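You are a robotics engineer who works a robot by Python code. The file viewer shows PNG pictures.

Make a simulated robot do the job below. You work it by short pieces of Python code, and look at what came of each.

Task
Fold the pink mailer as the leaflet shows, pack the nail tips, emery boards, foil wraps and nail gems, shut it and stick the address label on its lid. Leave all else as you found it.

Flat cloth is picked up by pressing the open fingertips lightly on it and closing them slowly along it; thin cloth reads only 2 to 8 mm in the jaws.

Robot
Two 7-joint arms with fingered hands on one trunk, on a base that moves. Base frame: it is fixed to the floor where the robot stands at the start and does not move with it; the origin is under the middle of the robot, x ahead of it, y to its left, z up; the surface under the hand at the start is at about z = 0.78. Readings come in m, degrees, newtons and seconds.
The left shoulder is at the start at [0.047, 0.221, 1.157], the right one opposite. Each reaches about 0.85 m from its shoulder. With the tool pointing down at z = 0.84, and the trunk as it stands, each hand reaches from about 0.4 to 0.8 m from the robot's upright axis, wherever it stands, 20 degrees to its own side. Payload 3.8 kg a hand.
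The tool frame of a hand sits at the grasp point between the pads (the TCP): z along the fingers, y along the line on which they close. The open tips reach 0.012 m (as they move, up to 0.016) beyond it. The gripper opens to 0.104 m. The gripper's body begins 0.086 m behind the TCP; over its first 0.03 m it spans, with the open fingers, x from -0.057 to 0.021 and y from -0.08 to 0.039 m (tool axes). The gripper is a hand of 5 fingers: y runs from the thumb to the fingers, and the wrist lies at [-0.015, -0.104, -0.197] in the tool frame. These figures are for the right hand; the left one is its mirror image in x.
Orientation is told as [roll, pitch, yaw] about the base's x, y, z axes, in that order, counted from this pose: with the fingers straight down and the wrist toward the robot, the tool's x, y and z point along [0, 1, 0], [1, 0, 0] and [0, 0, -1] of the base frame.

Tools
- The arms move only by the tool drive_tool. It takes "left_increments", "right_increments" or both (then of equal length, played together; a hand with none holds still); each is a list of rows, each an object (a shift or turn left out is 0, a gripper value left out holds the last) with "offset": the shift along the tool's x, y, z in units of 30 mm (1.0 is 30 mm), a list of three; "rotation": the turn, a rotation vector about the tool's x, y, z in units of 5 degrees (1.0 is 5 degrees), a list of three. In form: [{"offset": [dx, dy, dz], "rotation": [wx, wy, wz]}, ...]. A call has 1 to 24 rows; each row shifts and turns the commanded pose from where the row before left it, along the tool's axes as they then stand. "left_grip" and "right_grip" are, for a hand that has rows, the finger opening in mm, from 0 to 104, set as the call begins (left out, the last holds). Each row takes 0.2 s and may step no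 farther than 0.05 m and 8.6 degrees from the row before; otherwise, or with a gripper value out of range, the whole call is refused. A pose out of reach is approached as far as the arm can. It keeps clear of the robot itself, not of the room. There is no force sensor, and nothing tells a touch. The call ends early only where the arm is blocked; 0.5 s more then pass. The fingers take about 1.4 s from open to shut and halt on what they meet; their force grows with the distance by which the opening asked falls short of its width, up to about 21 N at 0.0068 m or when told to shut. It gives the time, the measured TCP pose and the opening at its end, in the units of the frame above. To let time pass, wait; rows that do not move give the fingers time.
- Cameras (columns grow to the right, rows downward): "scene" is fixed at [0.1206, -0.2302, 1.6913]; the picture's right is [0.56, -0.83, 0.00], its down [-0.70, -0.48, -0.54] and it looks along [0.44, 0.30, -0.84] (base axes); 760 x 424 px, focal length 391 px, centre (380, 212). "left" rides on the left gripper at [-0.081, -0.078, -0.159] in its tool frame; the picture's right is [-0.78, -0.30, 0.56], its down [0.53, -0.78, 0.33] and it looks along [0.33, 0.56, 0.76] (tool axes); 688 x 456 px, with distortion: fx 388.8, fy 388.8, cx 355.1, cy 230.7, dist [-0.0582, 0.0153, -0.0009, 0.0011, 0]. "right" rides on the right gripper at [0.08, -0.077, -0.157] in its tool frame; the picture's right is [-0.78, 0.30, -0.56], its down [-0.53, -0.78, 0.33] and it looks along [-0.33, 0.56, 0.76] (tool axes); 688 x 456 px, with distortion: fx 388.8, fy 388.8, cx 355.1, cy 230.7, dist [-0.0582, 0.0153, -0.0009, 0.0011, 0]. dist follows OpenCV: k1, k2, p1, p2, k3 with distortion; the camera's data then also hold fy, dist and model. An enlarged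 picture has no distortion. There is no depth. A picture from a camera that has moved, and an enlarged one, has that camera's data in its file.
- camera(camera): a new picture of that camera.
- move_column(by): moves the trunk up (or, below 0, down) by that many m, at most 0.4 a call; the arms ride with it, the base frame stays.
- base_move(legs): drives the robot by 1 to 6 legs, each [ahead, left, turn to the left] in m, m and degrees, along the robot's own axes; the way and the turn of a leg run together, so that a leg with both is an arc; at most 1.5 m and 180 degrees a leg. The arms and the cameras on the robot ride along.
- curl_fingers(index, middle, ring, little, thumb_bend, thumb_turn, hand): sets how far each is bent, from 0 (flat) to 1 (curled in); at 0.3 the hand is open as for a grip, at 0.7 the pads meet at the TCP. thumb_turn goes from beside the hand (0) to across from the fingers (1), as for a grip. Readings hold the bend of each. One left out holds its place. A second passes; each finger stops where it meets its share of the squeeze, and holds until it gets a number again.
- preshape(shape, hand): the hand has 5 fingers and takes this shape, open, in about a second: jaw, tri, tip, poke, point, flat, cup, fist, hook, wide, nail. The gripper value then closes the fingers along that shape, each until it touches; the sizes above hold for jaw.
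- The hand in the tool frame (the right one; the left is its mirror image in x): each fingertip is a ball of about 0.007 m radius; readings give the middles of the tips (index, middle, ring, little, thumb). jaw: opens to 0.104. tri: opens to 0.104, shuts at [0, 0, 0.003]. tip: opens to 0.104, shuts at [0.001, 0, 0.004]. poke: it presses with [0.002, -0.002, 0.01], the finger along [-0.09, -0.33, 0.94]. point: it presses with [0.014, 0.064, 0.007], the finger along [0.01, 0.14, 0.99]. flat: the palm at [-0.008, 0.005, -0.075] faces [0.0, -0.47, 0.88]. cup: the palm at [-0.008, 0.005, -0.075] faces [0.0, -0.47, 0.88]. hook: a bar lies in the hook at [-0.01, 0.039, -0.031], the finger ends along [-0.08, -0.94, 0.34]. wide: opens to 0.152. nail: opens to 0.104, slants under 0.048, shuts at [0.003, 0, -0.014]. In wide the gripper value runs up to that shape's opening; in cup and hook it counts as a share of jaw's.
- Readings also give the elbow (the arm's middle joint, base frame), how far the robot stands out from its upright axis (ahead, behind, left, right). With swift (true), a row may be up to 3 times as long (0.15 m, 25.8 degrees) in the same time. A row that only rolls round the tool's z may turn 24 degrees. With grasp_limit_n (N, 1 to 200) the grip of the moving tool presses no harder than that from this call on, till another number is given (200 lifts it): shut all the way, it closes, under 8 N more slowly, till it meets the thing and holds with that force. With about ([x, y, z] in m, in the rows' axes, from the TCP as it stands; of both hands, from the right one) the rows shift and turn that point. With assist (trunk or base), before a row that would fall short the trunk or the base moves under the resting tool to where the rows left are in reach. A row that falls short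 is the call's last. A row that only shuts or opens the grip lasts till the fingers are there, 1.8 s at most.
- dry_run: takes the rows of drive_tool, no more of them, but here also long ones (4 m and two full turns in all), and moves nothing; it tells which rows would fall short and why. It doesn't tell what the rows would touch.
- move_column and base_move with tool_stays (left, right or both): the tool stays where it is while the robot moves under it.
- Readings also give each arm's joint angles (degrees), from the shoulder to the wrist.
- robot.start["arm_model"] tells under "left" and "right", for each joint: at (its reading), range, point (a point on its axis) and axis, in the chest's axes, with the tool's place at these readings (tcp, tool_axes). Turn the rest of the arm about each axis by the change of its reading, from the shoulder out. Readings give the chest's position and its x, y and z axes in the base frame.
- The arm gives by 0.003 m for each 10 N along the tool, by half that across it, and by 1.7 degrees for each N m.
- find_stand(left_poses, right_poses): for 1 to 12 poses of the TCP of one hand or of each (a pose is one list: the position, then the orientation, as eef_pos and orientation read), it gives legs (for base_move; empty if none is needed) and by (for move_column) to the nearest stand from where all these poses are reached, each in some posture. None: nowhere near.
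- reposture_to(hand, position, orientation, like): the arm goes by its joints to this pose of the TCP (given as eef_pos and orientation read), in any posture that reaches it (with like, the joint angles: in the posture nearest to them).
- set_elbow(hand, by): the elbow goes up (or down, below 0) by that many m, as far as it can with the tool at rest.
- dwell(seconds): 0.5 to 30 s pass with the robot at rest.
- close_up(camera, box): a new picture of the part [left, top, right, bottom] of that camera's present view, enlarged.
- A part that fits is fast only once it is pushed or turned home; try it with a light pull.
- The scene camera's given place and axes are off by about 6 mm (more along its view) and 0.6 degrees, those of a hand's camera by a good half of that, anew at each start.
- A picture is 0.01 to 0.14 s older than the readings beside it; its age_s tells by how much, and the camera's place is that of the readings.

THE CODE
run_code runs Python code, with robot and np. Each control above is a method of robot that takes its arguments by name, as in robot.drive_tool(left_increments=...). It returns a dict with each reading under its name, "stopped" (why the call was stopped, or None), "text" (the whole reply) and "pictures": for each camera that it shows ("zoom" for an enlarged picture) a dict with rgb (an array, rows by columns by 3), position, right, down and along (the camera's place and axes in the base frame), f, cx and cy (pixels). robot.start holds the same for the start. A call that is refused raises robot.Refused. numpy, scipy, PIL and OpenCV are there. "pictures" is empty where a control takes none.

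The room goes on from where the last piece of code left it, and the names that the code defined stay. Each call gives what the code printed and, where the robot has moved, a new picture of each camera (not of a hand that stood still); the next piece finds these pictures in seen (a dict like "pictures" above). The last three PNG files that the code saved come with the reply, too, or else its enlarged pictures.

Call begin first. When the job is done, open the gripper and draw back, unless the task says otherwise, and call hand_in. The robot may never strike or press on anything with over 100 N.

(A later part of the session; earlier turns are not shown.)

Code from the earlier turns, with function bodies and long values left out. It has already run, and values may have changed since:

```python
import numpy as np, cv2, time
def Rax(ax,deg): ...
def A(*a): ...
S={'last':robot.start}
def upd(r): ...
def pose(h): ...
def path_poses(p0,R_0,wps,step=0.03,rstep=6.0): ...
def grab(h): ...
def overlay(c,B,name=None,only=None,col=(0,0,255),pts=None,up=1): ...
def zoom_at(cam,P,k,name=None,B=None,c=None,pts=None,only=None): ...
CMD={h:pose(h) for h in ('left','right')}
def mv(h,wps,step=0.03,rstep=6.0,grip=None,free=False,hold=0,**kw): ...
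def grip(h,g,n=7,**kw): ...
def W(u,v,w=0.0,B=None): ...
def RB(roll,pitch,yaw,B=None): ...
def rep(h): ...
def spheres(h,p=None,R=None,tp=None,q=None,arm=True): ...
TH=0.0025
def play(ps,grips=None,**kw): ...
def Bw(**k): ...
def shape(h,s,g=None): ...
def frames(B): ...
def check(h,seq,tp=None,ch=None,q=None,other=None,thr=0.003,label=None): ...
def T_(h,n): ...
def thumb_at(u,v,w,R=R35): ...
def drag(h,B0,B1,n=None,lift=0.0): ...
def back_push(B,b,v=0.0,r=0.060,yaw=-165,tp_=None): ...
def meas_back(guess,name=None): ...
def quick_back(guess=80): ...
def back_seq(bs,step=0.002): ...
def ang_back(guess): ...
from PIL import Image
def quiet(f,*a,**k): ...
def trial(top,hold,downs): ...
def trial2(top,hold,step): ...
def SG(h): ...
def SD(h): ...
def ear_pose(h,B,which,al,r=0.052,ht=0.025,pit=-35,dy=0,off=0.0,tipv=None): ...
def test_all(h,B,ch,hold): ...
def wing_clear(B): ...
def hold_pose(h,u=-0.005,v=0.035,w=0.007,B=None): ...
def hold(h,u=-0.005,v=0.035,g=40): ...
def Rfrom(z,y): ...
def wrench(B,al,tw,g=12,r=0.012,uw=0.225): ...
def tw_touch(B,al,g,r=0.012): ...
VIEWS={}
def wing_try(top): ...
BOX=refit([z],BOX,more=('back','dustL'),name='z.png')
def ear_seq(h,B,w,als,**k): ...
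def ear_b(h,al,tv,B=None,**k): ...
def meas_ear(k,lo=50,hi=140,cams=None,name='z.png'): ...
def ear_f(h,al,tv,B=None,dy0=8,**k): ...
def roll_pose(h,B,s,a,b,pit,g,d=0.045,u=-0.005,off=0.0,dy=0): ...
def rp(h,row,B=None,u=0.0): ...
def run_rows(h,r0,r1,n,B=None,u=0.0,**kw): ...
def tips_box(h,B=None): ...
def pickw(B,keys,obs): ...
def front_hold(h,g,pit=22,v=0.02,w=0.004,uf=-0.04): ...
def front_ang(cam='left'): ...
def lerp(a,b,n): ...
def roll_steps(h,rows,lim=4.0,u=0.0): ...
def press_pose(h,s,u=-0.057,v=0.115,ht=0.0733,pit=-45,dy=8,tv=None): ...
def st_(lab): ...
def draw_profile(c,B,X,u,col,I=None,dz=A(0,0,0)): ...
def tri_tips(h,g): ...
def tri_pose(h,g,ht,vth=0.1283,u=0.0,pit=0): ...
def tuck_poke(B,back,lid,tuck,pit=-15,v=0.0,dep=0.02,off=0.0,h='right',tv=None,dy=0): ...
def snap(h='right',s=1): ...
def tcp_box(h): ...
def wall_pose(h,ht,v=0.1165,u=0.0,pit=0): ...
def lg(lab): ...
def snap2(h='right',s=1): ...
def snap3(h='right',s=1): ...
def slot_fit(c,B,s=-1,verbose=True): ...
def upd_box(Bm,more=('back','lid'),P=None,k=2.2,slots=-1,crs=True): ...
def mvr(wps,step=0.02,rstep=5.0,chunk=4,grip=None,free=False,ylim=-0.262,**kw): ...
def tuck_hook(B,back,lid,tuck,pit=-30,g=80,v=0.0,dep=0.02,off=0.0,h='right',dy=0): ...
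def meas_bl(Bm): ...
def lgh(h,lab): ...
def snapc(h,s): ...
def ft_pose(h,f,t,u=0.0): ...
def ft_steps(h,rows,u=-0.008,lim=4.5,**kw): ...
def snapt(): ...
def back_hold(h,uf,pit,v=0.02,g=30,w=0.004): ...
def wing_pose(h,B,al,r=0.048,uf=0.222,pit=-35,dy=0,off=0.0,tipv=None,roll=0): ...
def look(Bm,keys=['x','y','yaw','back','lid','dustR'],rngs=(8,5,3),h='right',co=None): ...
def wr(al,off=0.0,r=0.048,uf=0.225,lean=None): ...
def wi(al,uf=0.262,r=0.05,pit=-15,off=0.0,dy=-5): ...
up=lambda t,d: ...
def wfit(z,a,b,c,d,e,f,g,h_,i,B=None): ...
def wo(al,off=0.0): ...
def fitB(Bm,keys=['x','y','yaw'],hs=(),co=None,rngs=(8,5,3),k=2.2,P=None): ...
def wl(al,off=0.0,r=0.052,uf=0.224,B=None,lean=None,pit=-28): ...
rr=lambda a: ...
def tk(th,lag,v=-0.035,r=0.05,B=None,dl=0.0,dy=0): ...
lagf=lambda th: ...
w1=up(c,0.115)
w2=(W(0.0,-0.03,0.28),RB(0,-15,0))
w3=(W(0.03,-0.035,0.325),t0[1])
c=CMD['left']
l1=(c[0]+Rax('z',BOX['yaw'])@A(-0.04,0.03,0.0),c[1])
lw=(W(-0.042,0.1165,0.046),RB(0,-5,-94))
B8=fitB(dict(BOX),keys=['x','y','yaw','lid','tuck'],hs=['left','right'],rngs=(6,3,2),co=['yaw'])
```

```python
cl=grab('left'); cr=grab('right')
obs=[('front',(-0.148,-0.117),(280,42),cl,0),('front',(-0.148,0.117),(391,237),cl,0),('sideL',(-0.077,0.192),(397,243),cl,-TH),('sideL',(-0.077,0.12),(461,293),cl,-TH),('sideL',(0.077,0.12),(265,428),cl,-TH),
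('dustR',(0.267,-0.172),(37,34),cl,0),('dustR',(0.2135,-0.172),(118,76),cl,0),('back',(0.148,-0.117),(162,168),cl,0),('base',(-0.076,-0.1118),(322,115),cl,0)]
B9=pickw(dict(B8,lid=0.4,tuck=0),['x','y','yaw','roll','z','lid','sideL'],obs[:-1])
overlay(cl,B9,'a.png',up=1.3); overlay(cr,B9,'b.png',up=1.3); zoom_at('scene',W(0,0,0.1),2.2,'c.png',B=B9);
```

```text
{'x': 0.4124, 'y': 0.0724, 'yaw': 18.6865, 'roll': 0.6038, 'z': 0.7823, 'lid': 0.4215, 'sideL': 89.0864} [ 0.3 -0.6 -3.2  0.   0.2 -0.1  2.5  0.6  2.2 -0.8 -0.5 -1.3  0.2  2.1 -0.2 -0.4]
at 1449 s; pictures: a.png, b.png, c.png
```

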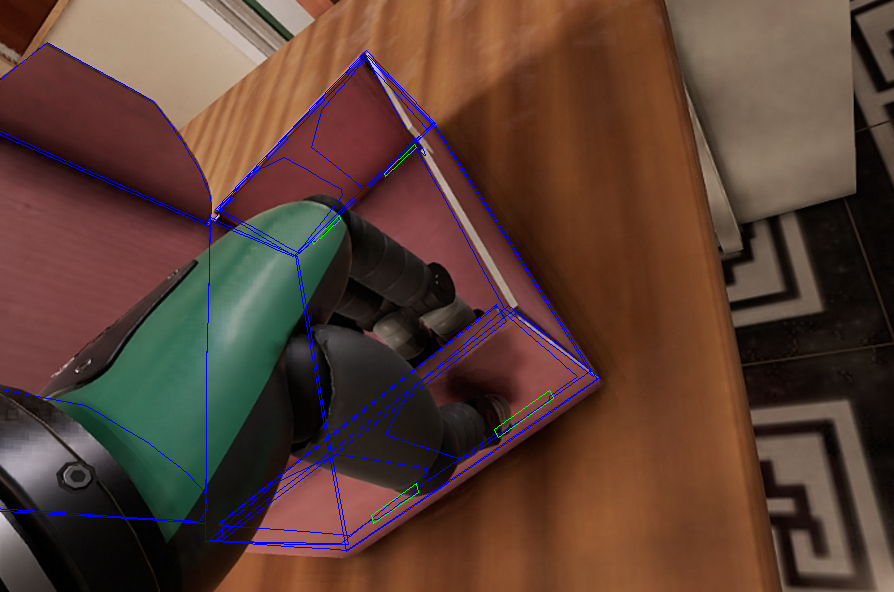

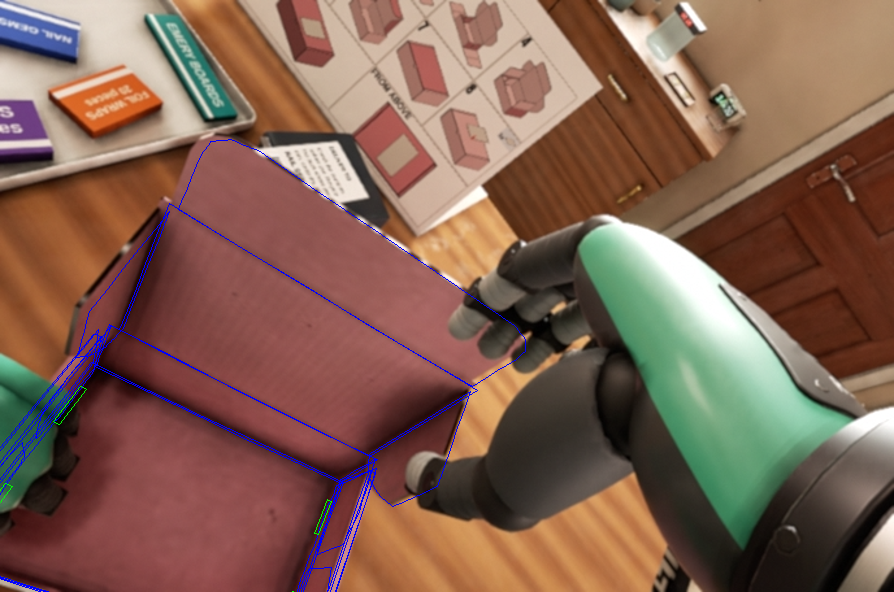

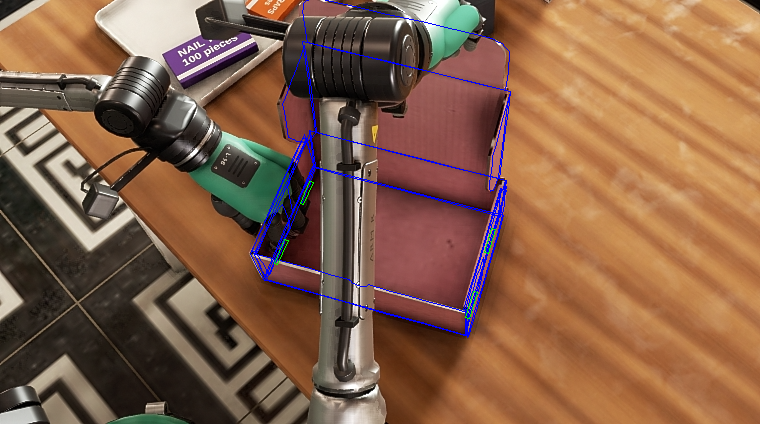

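```python
BOX.update(x=0.411,y=0.072,yaw=19.6,lid=0.4,dustL=87)
t0=tk(0,-10)[0]; ab=(t0[0]-t0[1][:,2]*0.045,t0[1])
mvr([(ab[0]+A(0,0,0.008),ab[1])],step=0.02,free=True)
mv('right',t0,step=0.01,free=True)
zr=zoom_at('right',t0[0],2,'a.png',B=BOX,only=['tuck','lid'])
grip('right',0,8,grasp_limit_n=12); rep('right'); print(S['last']['right_opening'],np.round(S['last']['right_fingertips'],4))
zr=zoom_at('right',t0[0],2,'b.png',B=BOX,only=['tuck','lid'])
```

```text
elbow min y -0.085 [0.1307, -0.0708, 1.1727]
right err mm [-0.8  0.1  0. ] deg [-0.1 -0.1  0.2] bend [0.7, 0.71, 0.7, 0.71, 0.7, 1.0] J [79.7, -0.2, -49.4, 55.7, 49.9, -71.8, 2.9] elb [0.1287, -0.074, 1.1426]
0.0002 [[ 0.0062  0.0045  0.004 ]
 [-0.0115  0.0062  0.003 ]
 [-0.0272  0.0059  0.0005]
 [-0.0429  0.0051 -0.0114]
 [ 0.     -0.0082  0.0032]]
at 1456 s; pictures: scene, right, a.png, b.png
```

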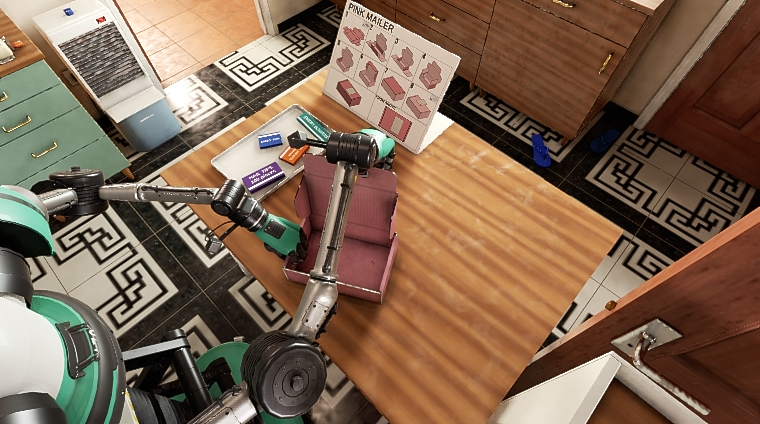

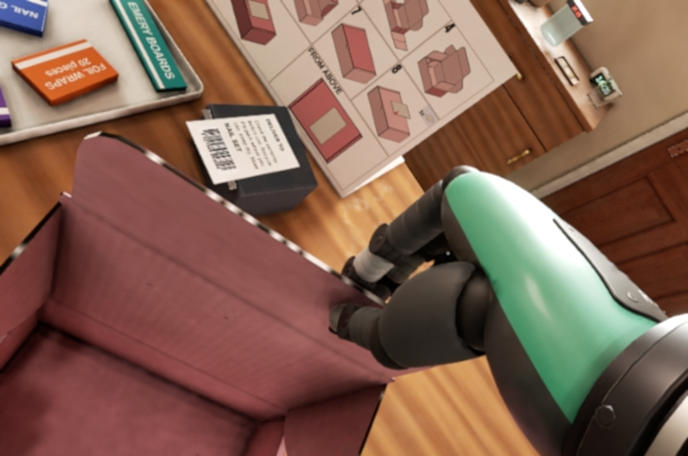

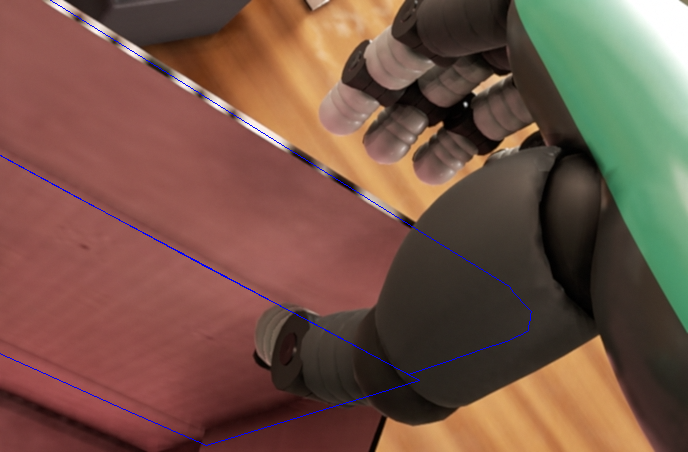

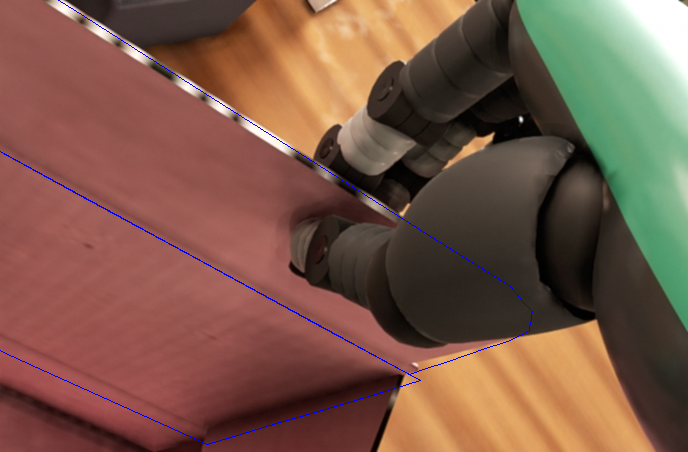

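```python
lagf=lambda th: float(np.interp(th,[0,20,45,100],[-10,-18,-10,14]))
play({'right':[tk(th,lagf(th))[0] for th in np.arange(2.5,50.1,2.5)]}); rep('right')
B9=fitB(Bw(tuck=50),keys=['lid','tuck'],hs=['left','right'],rngs=(8,5,3),co=['lid','tuck'])
```

```text
right err mm [ 0.3 -0.6  4.5] deg [-0.5 -0.3  0.2] bend [0.69, 0.7, 0.7, 0.7, 0.7, 1.0] J [42.3, 21.5, -42.1, 98.2, 26.8, -23.9, 13.4] elb [-0.0047, -0.1467, 0.9958]
{'lid': 2.1453, 'tuck': 38.8338} n 67 med 1.0
at 1461 s; pictures: scene, right, a.png, b.png, c.png
```

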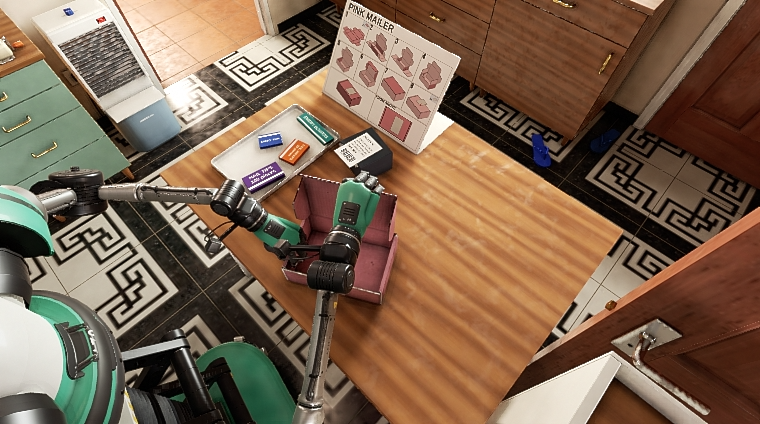

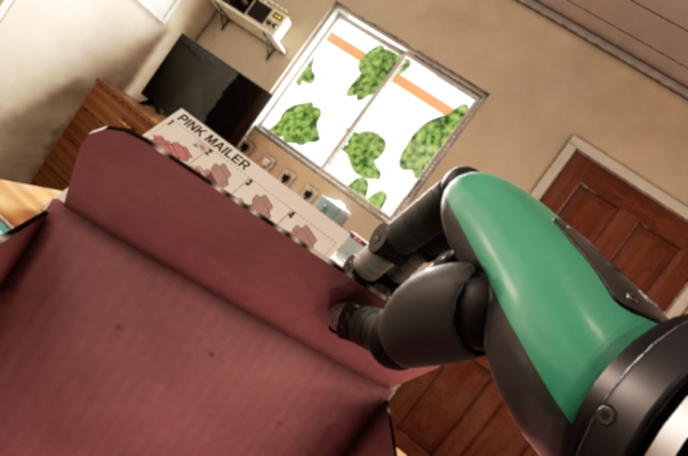

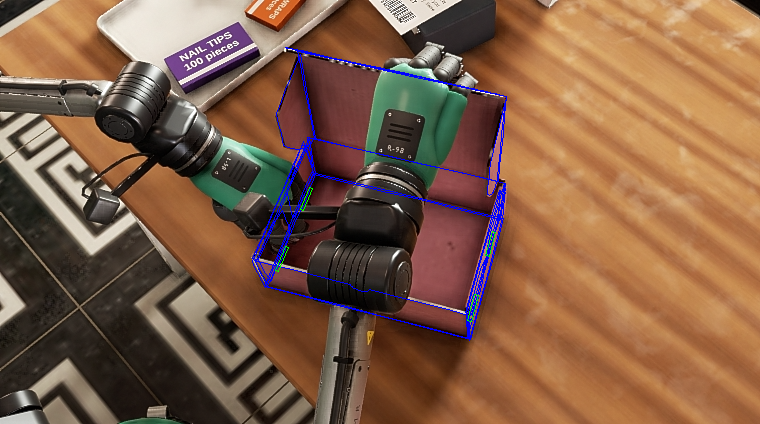

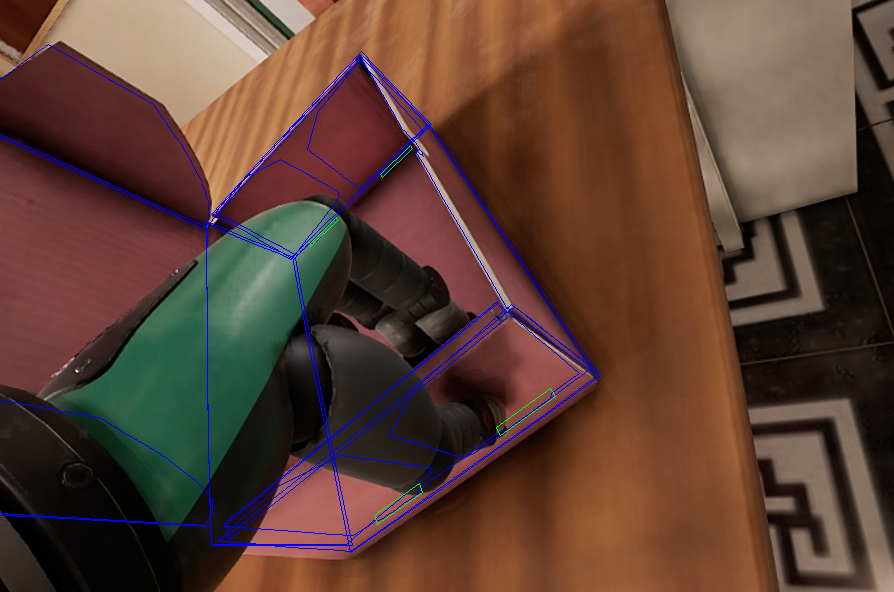

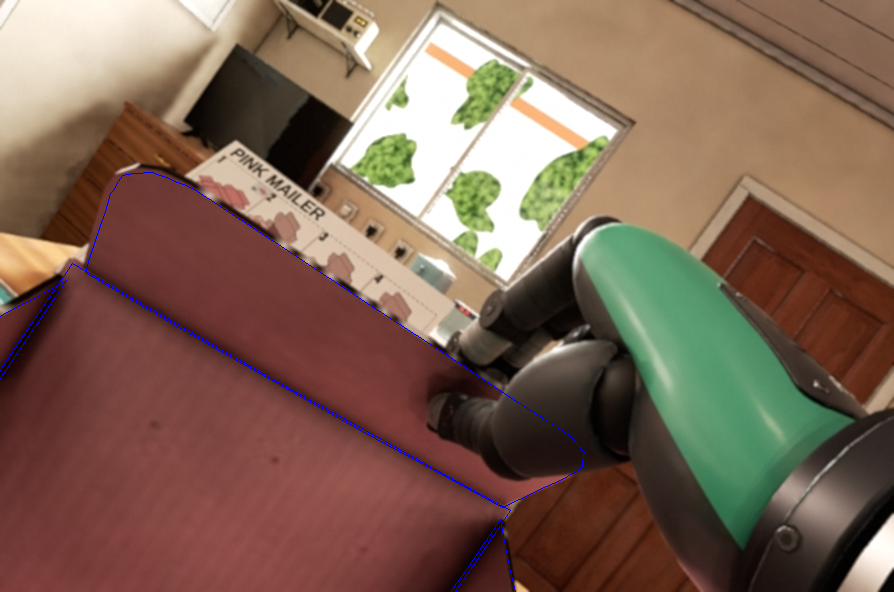

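```python
upd(robot.dwell(seconds=1.0)); rep('right'); rep('left'); print(np.round(S['last']['right_fingertips'],4), S['last']['chest position'])
p,R=pose('right'); tp=A(S['last']['right_fingertips'])@R.T+p
F=frames(B9); Rt,tt=F['tuck']; print(np.round((tp-tt)@Rt,4))
```

```text
right err mm [ 0.4 -0.6  4.2] deg [-0.5 -0.2  0.2] bend [0.69, 0.7, 0.7, 0.7, 0.7, 1.0] J [42.3, 21.5, -42.1, 98.2, 26.9, -23.9, 13.4] elb [-0.0047, -0.1467, 0.9958]
left err mm [ 1.1  1.2 -0.2] deg [0.1 0.  0.1] bend [0.7, 0.7, 0.71, 0.72, 0.65, 1.0] J [24.0, 46.5, -38.8, 113.0, 59.6, -54.8, -17.3] elb [0.1534, 0.5722, 1.0048]
[[ 0.0057  0.005   0.0056]
 [-0.0108  0.0062  0.0036]
 [-0.0272  0.0059  0.0005]
 [-0.0431  0.0066 -0.0113]
 [ 0.     -0.0082  0.0032]] [-0.1147, 0.2229, 1.2047]
[[ 0.3456 -0.0301 -0.0045]
 [ 0.3479 -0.0465 -0.0052]
 [ 0.3509 -0.0629 -0.0041]
 [ 0.3625 -0.0788 -0.0014]
 [ 0.344  -0.0359  0.0088]]
at 1462 s; pictures: scene
```

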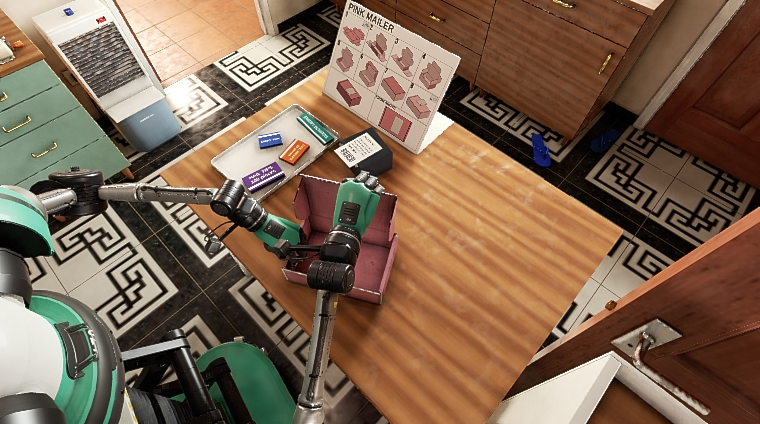

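```python
play({'right':[tk(th,lagf(th))[0] for th in np.arange(52.5,95.1,2.5)]}); rep('right')
B9=fitB(Bw(tuck=90),keys=['lid','tuck'],hs=['left','right'],rngs=(8,5,3),co=['lid','tuck'])
p,R=pose('right'); tp=A(S['last']['right_fingertips'])@R.T+p
F=frames(B9); Rt,tt=F['tuck']; print(np.round((tp-tt)@Rt,4))
```

```text
right err mm [-0.5  0.5  4.1] deg [ 0.1 -0.6  0.4] bend [0.68, 0.7, 0.71, 0.72, 0.7, 1.0] J [29.0, 17.9, -40.2, 86.6, 19.4, 19.4, 10.0] elb [-0.0448, -0.1118, 0.9513]
{'lid': 2.2235, 'tuck': 89.0568} n 73 med 0.75
[[ 0.3401 -0.0286 -0.0081]
 [ 0.3411 -0.0445 -0.007 ]
 [ 0.3451 -0.0626 -0.008 ]
 [ 0.3578 -0.0767 -0.0072]
 [ 0.3431 -0.0328  0.0044]]
at 1466 s; pictures: scene, right, a.png, b.png, c.png
```

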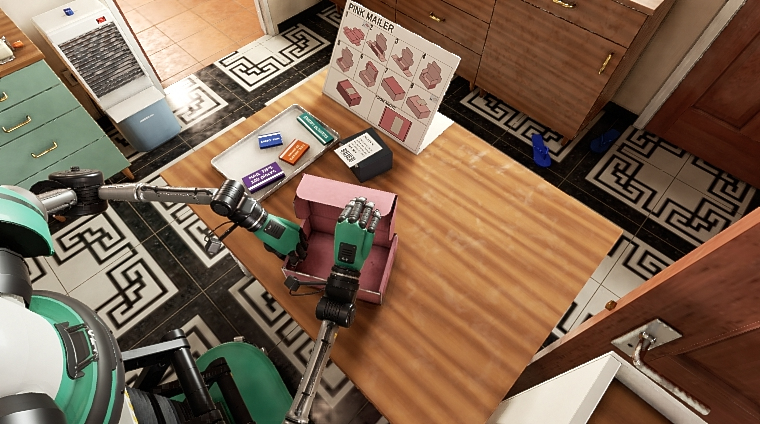

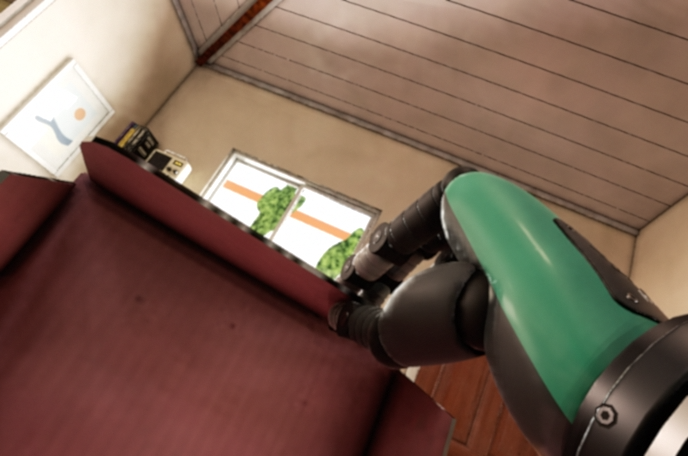

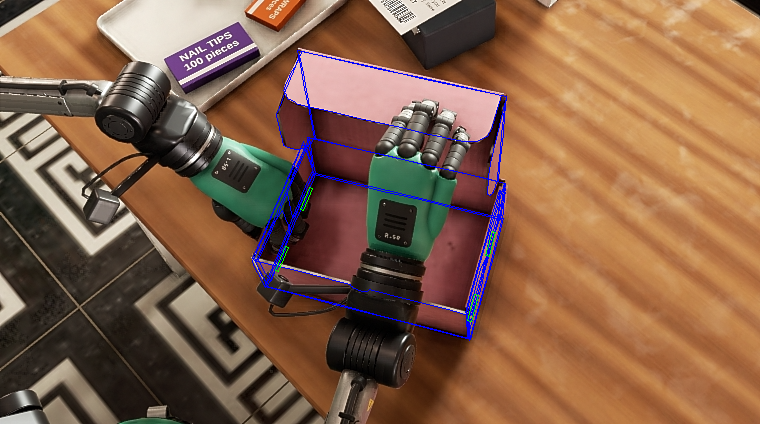

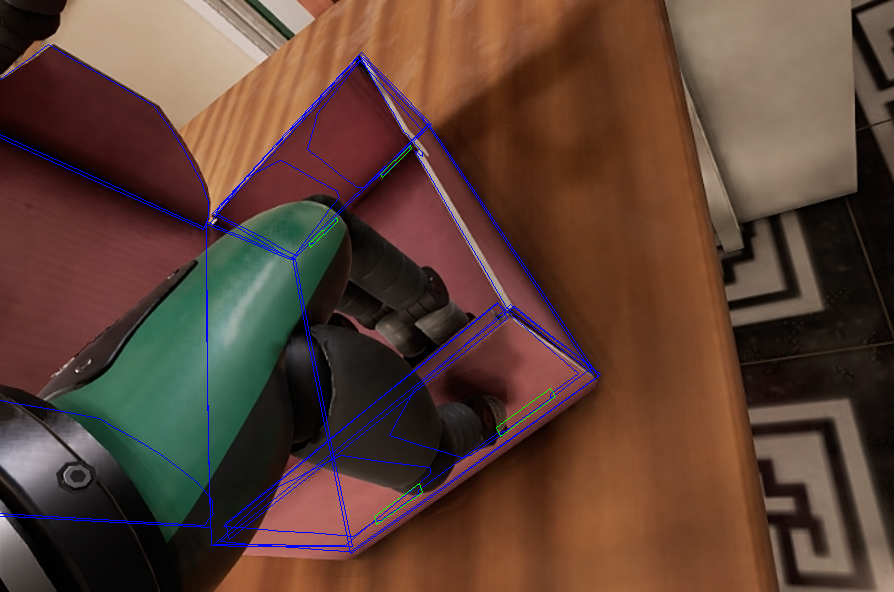

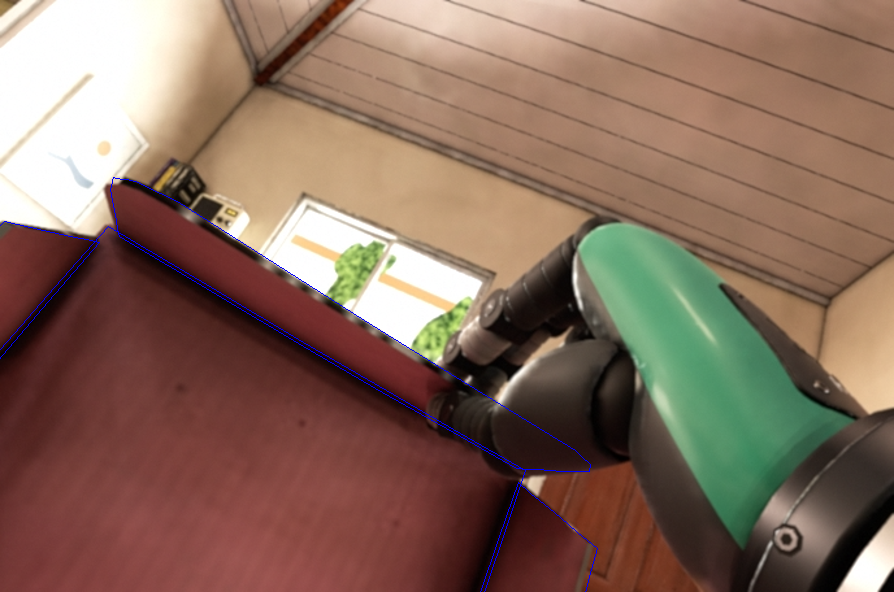

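```python
play({'right':[tk(th,float(np.interp(th,[95,107],[12,18])))[0] for th in np.arange(97,107.1,2)]}); rep('right')
B9=fitB(Bw(tuck=101,lid=2),keys=['lid','tuck'],hs=['left'],rngs=(8,5,3),co=['lid','tuck'])
play({'right':[tk(th,float(np.interp(th,[65,107],[3,18])))[0] for th in np.arange(103,66,-4)]})
grip('right',40,5,grasp_limit_n=200)
c=CMD['right']; mv('right',(c[0]-c[1][:,2]*0.06,c[1]),step=0.012,free=True)
B9=fitB(Bw(tuck=62,lid=2),keys=['lid','tuck'],hs=['left','right'],rngs=(8,5,3),co=['lid','tuck'])
```

```text
right err mm [-2.7 -0.2  4.6] deg [-0.  -0.5  0.1] bend [0.69, 0.7, 0.7, 0.71, 0.7, 1.0] J [29.0, 15.3, -40.7, 80.1, 18.3, 29.9, 9.4] elb [-0.0416, -0.1011, 0.9485]
{'lid': 3.1251, 'tuck': 94.5106} n 68 med 0.52
{'lid': 1.123, 'tuck': 64.2769} n 74 med 1.37
at 1474 s; pictures: scene, right, a.png, b.png, c.png
```

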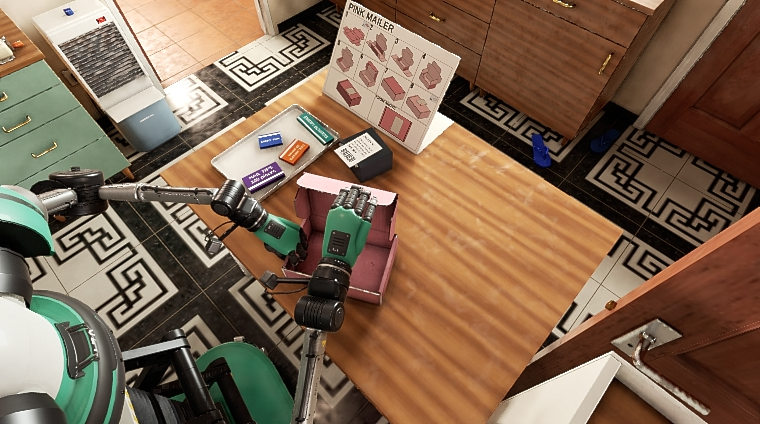

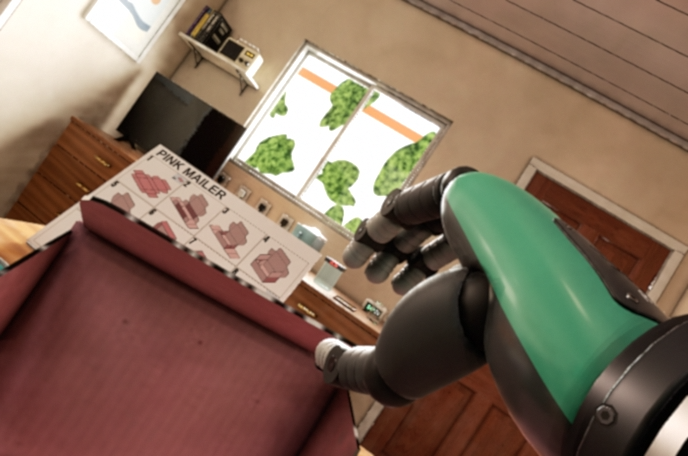

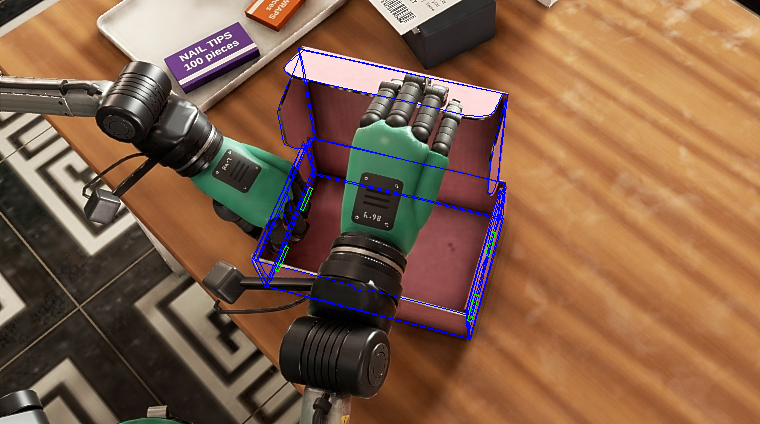

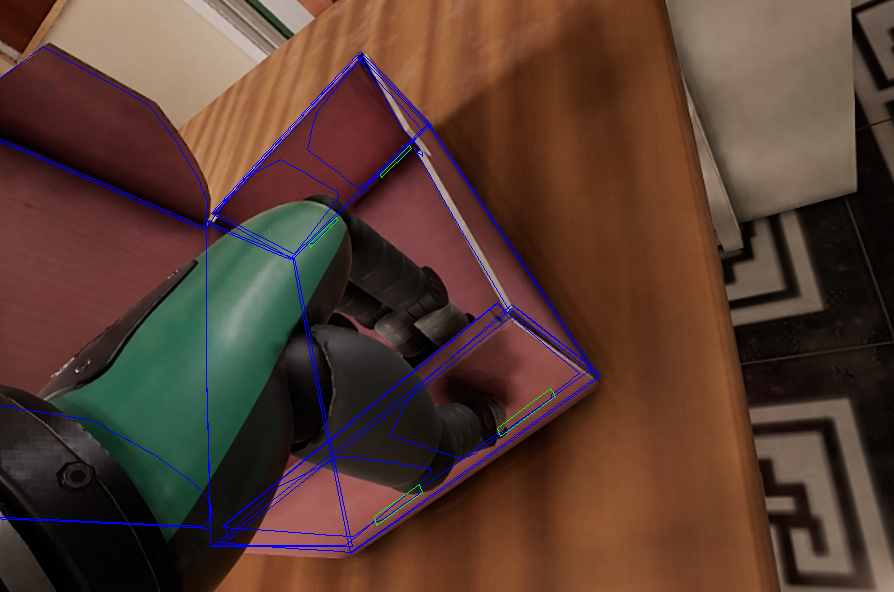

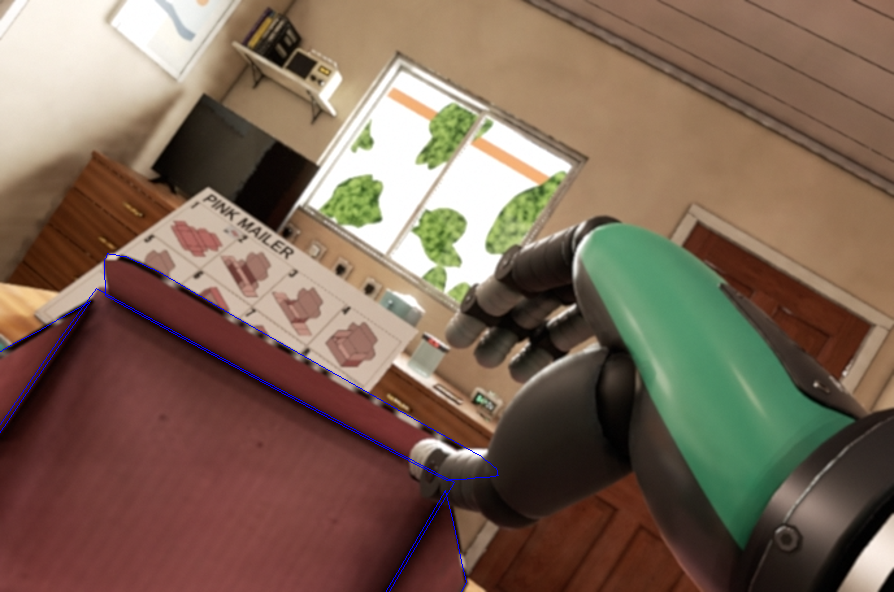

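```python
BOX['tuck']=66; BOX['lid']=1.2
c=CMD['right']
r1=(W(-0.10,-0.06,0.20),RB(0,-35,0)); r2=(W(-0.06,-0.03,0.125),RB(0,-5,10))
check('right',[(i,p,BOX) for i,p in enumerate(path_poses(*c,[r1,r2],0.05,15))],tp=T_('right',40),thr=0.015,other=spheres('left'))
grip('left',40,5); mv('left',up(CMD['left'],0.075),step=0.012,free=True)
c=CMD['left']; mv('left',(c[0]+Rax('z',BOX['yaw'])@A(-0.01,0.10,0.02),c[1]),step=0.02,free=True)
mvr([r1,r2],step=0.025,free=True)
B9=fitB(dict(BOX),keys=['x','y','yaw','lid','tuck','dustL'],hs=['left','right'],rngs=(5,3,2))
```

```text
0 [ 29.  36. -35. 117.  29. -26.  17.]  elb [-0.09 -0.19  0.99] (0.146, 'thumb2', 'index1') [] []
1 [ 27.  44. -35. 122.  33. -30.  17.]  elb [-0.11 -0.21  1.  ] (0.148, 'thumb2', 'index1') [] []
2 [ 25.  52. -34. 125.  38. -33.  17.]  elb [-0.14 -0.24  1.03] (0.153, 'index3', 'index1') [] []
3 [ 34.  47. -41. 120.  46. -43.  11.]  elb [-0.1  -0.23  1.03] (0.128, 'index3', 'index1') [] []
4 [ 42.  41. -46. 112.  50. -54.   6.]  elb [-0.06 -0.22  1.03] (0.107, 'index3', 'middle1') [] []
5 [ 49.  34. -51. 103.  53. -63.   2.]  elb [-0.02 -0.2   1.03] (0.089, 'index2', 'middle1') [] []
elbow min y -0.2328 [-0.018, -0.2021, 1.0325]
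{'x': 0.4132, 'y': 0.0723, 'yaw': 19.4175, 'lid': 1.1541, 'tuck': 66.4569, 'dustL': 89.513} n 77 med 0.49
at 1484 s; pictures: scene, right, left, a.png, b.png, c.png
```

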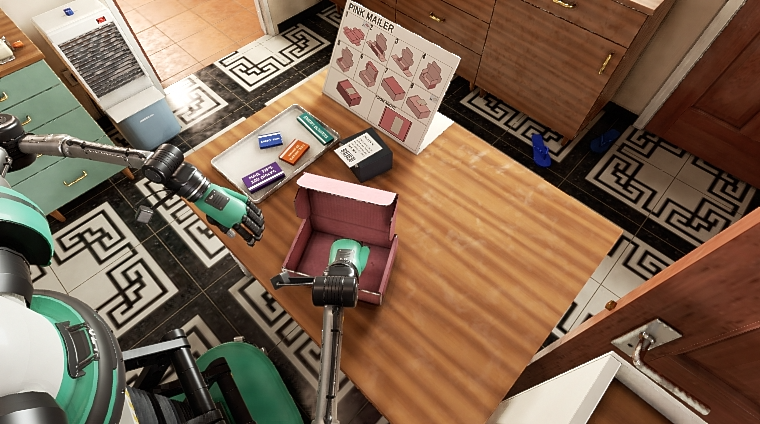

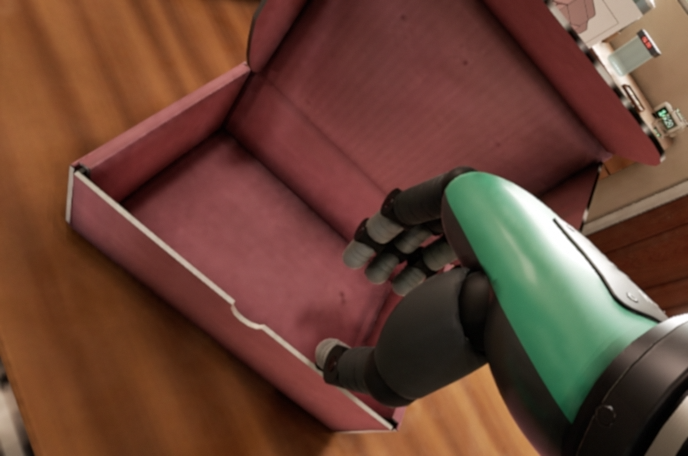

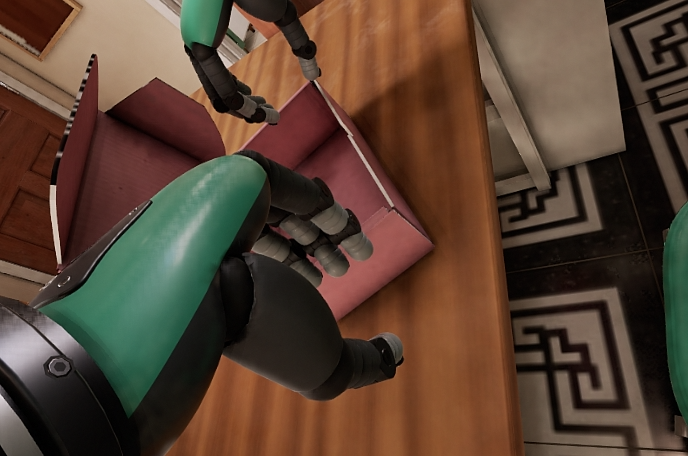

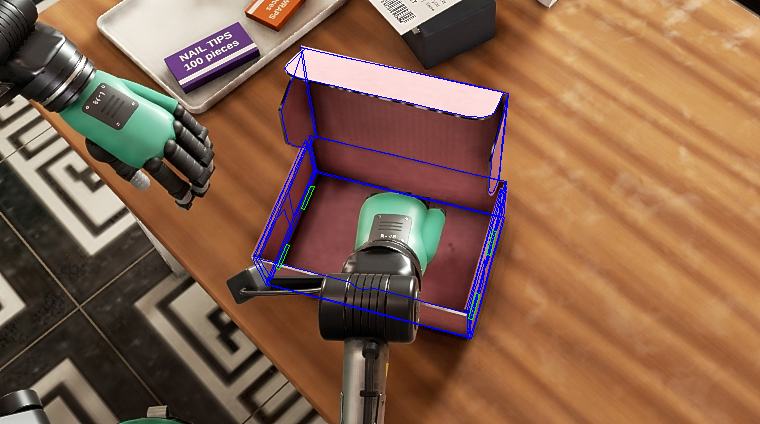

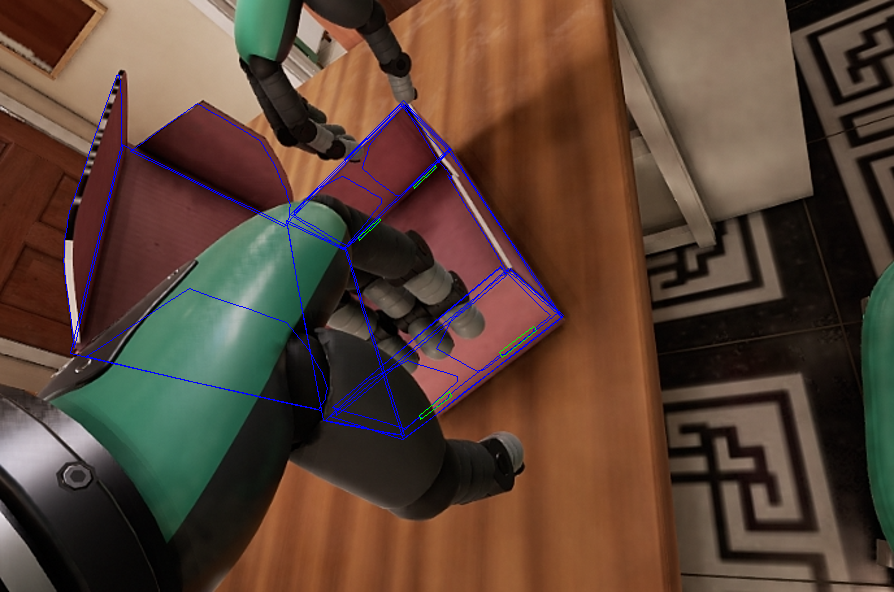

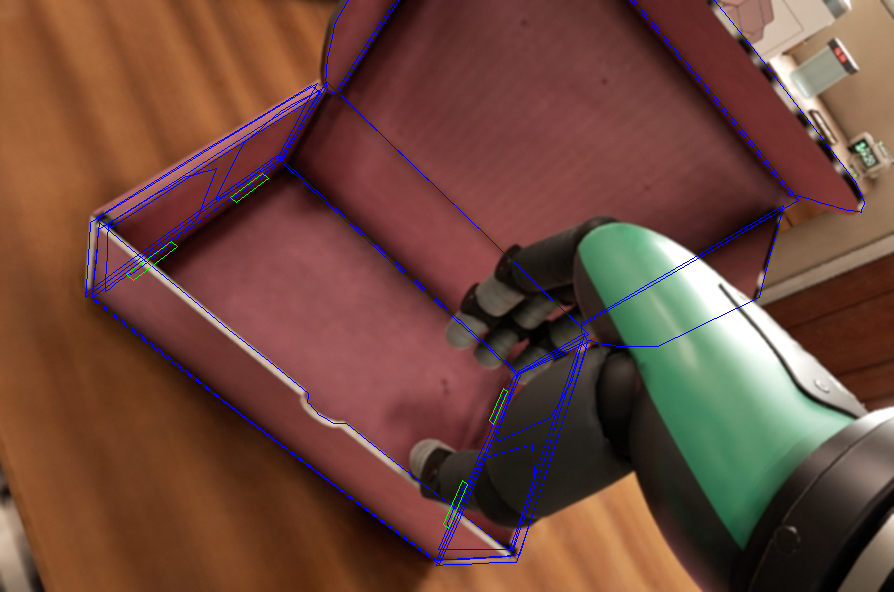

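```python
for k in ('x','y','yaw','lid','tuck','dustL'): BOX[k]=B9[k]
def bright(z,name,g=0.5):
    im=(255*(z['rgb']/255.0)**g).astype(np.uint8); Image.fromarray(im).save(name)
z1=zoom_at('right',W(0.02,0.112,0.01),4); bright(z1,'a.png')
z2=zoom_at('left',W(-0.03,-0.112,0.01),5); bright(z2,'b.png')
z3=zoom_at('scene',W(0,0.112,0.02),6); bright(z3,'c.png')
```

```text
at 1484 s; pictures: a.png, b.png, c.png
```

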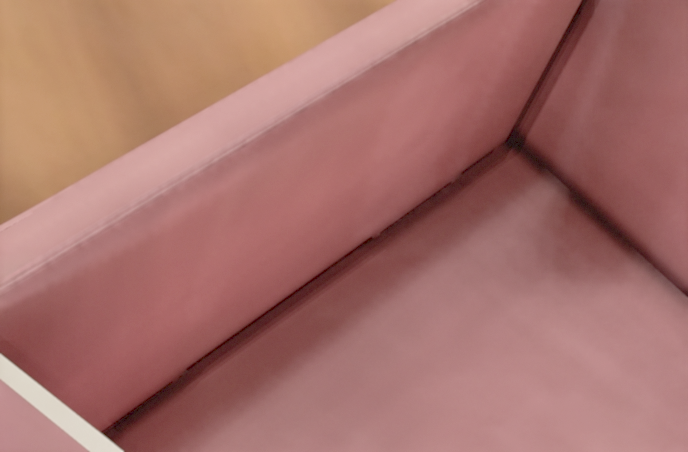

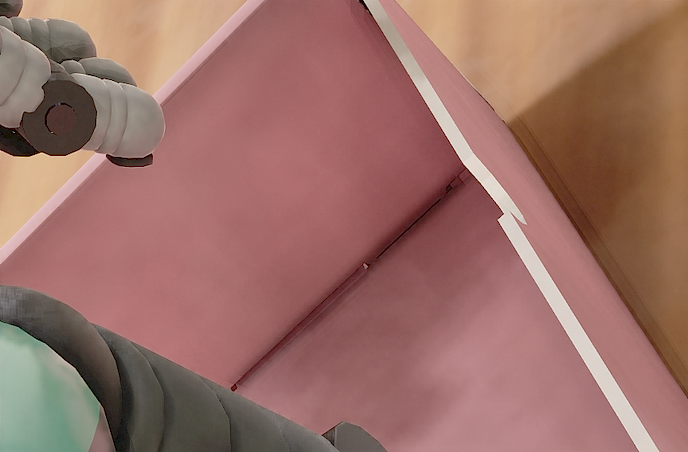

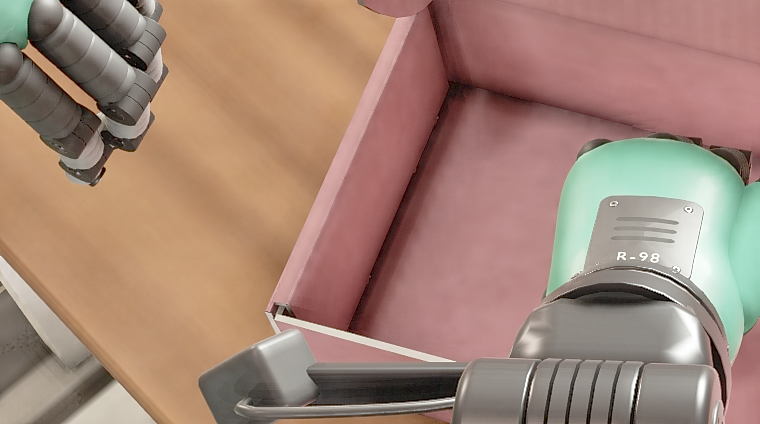

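```python
for n,k in zip('ab',['L1items','L2items']):
    c=VIEWS[k]; Image.fromarray(c['rgb']).resize((1376,912),Image.BICUBIC).save(n+'.png'); print(k,c['position'],c['f'])
c=VIEWS['S_items']; Image.fromarray(c['rgb']).resize((1520,848),Image.BICUBIC).save('c.png')
```

```text
L1items [0.1105 0.2296 1.0606] 1108.8
L2items [0.2195 0.4358 1.027 ] 852.7
at 1484 s; pictures: a.png, b.png, c.png
```

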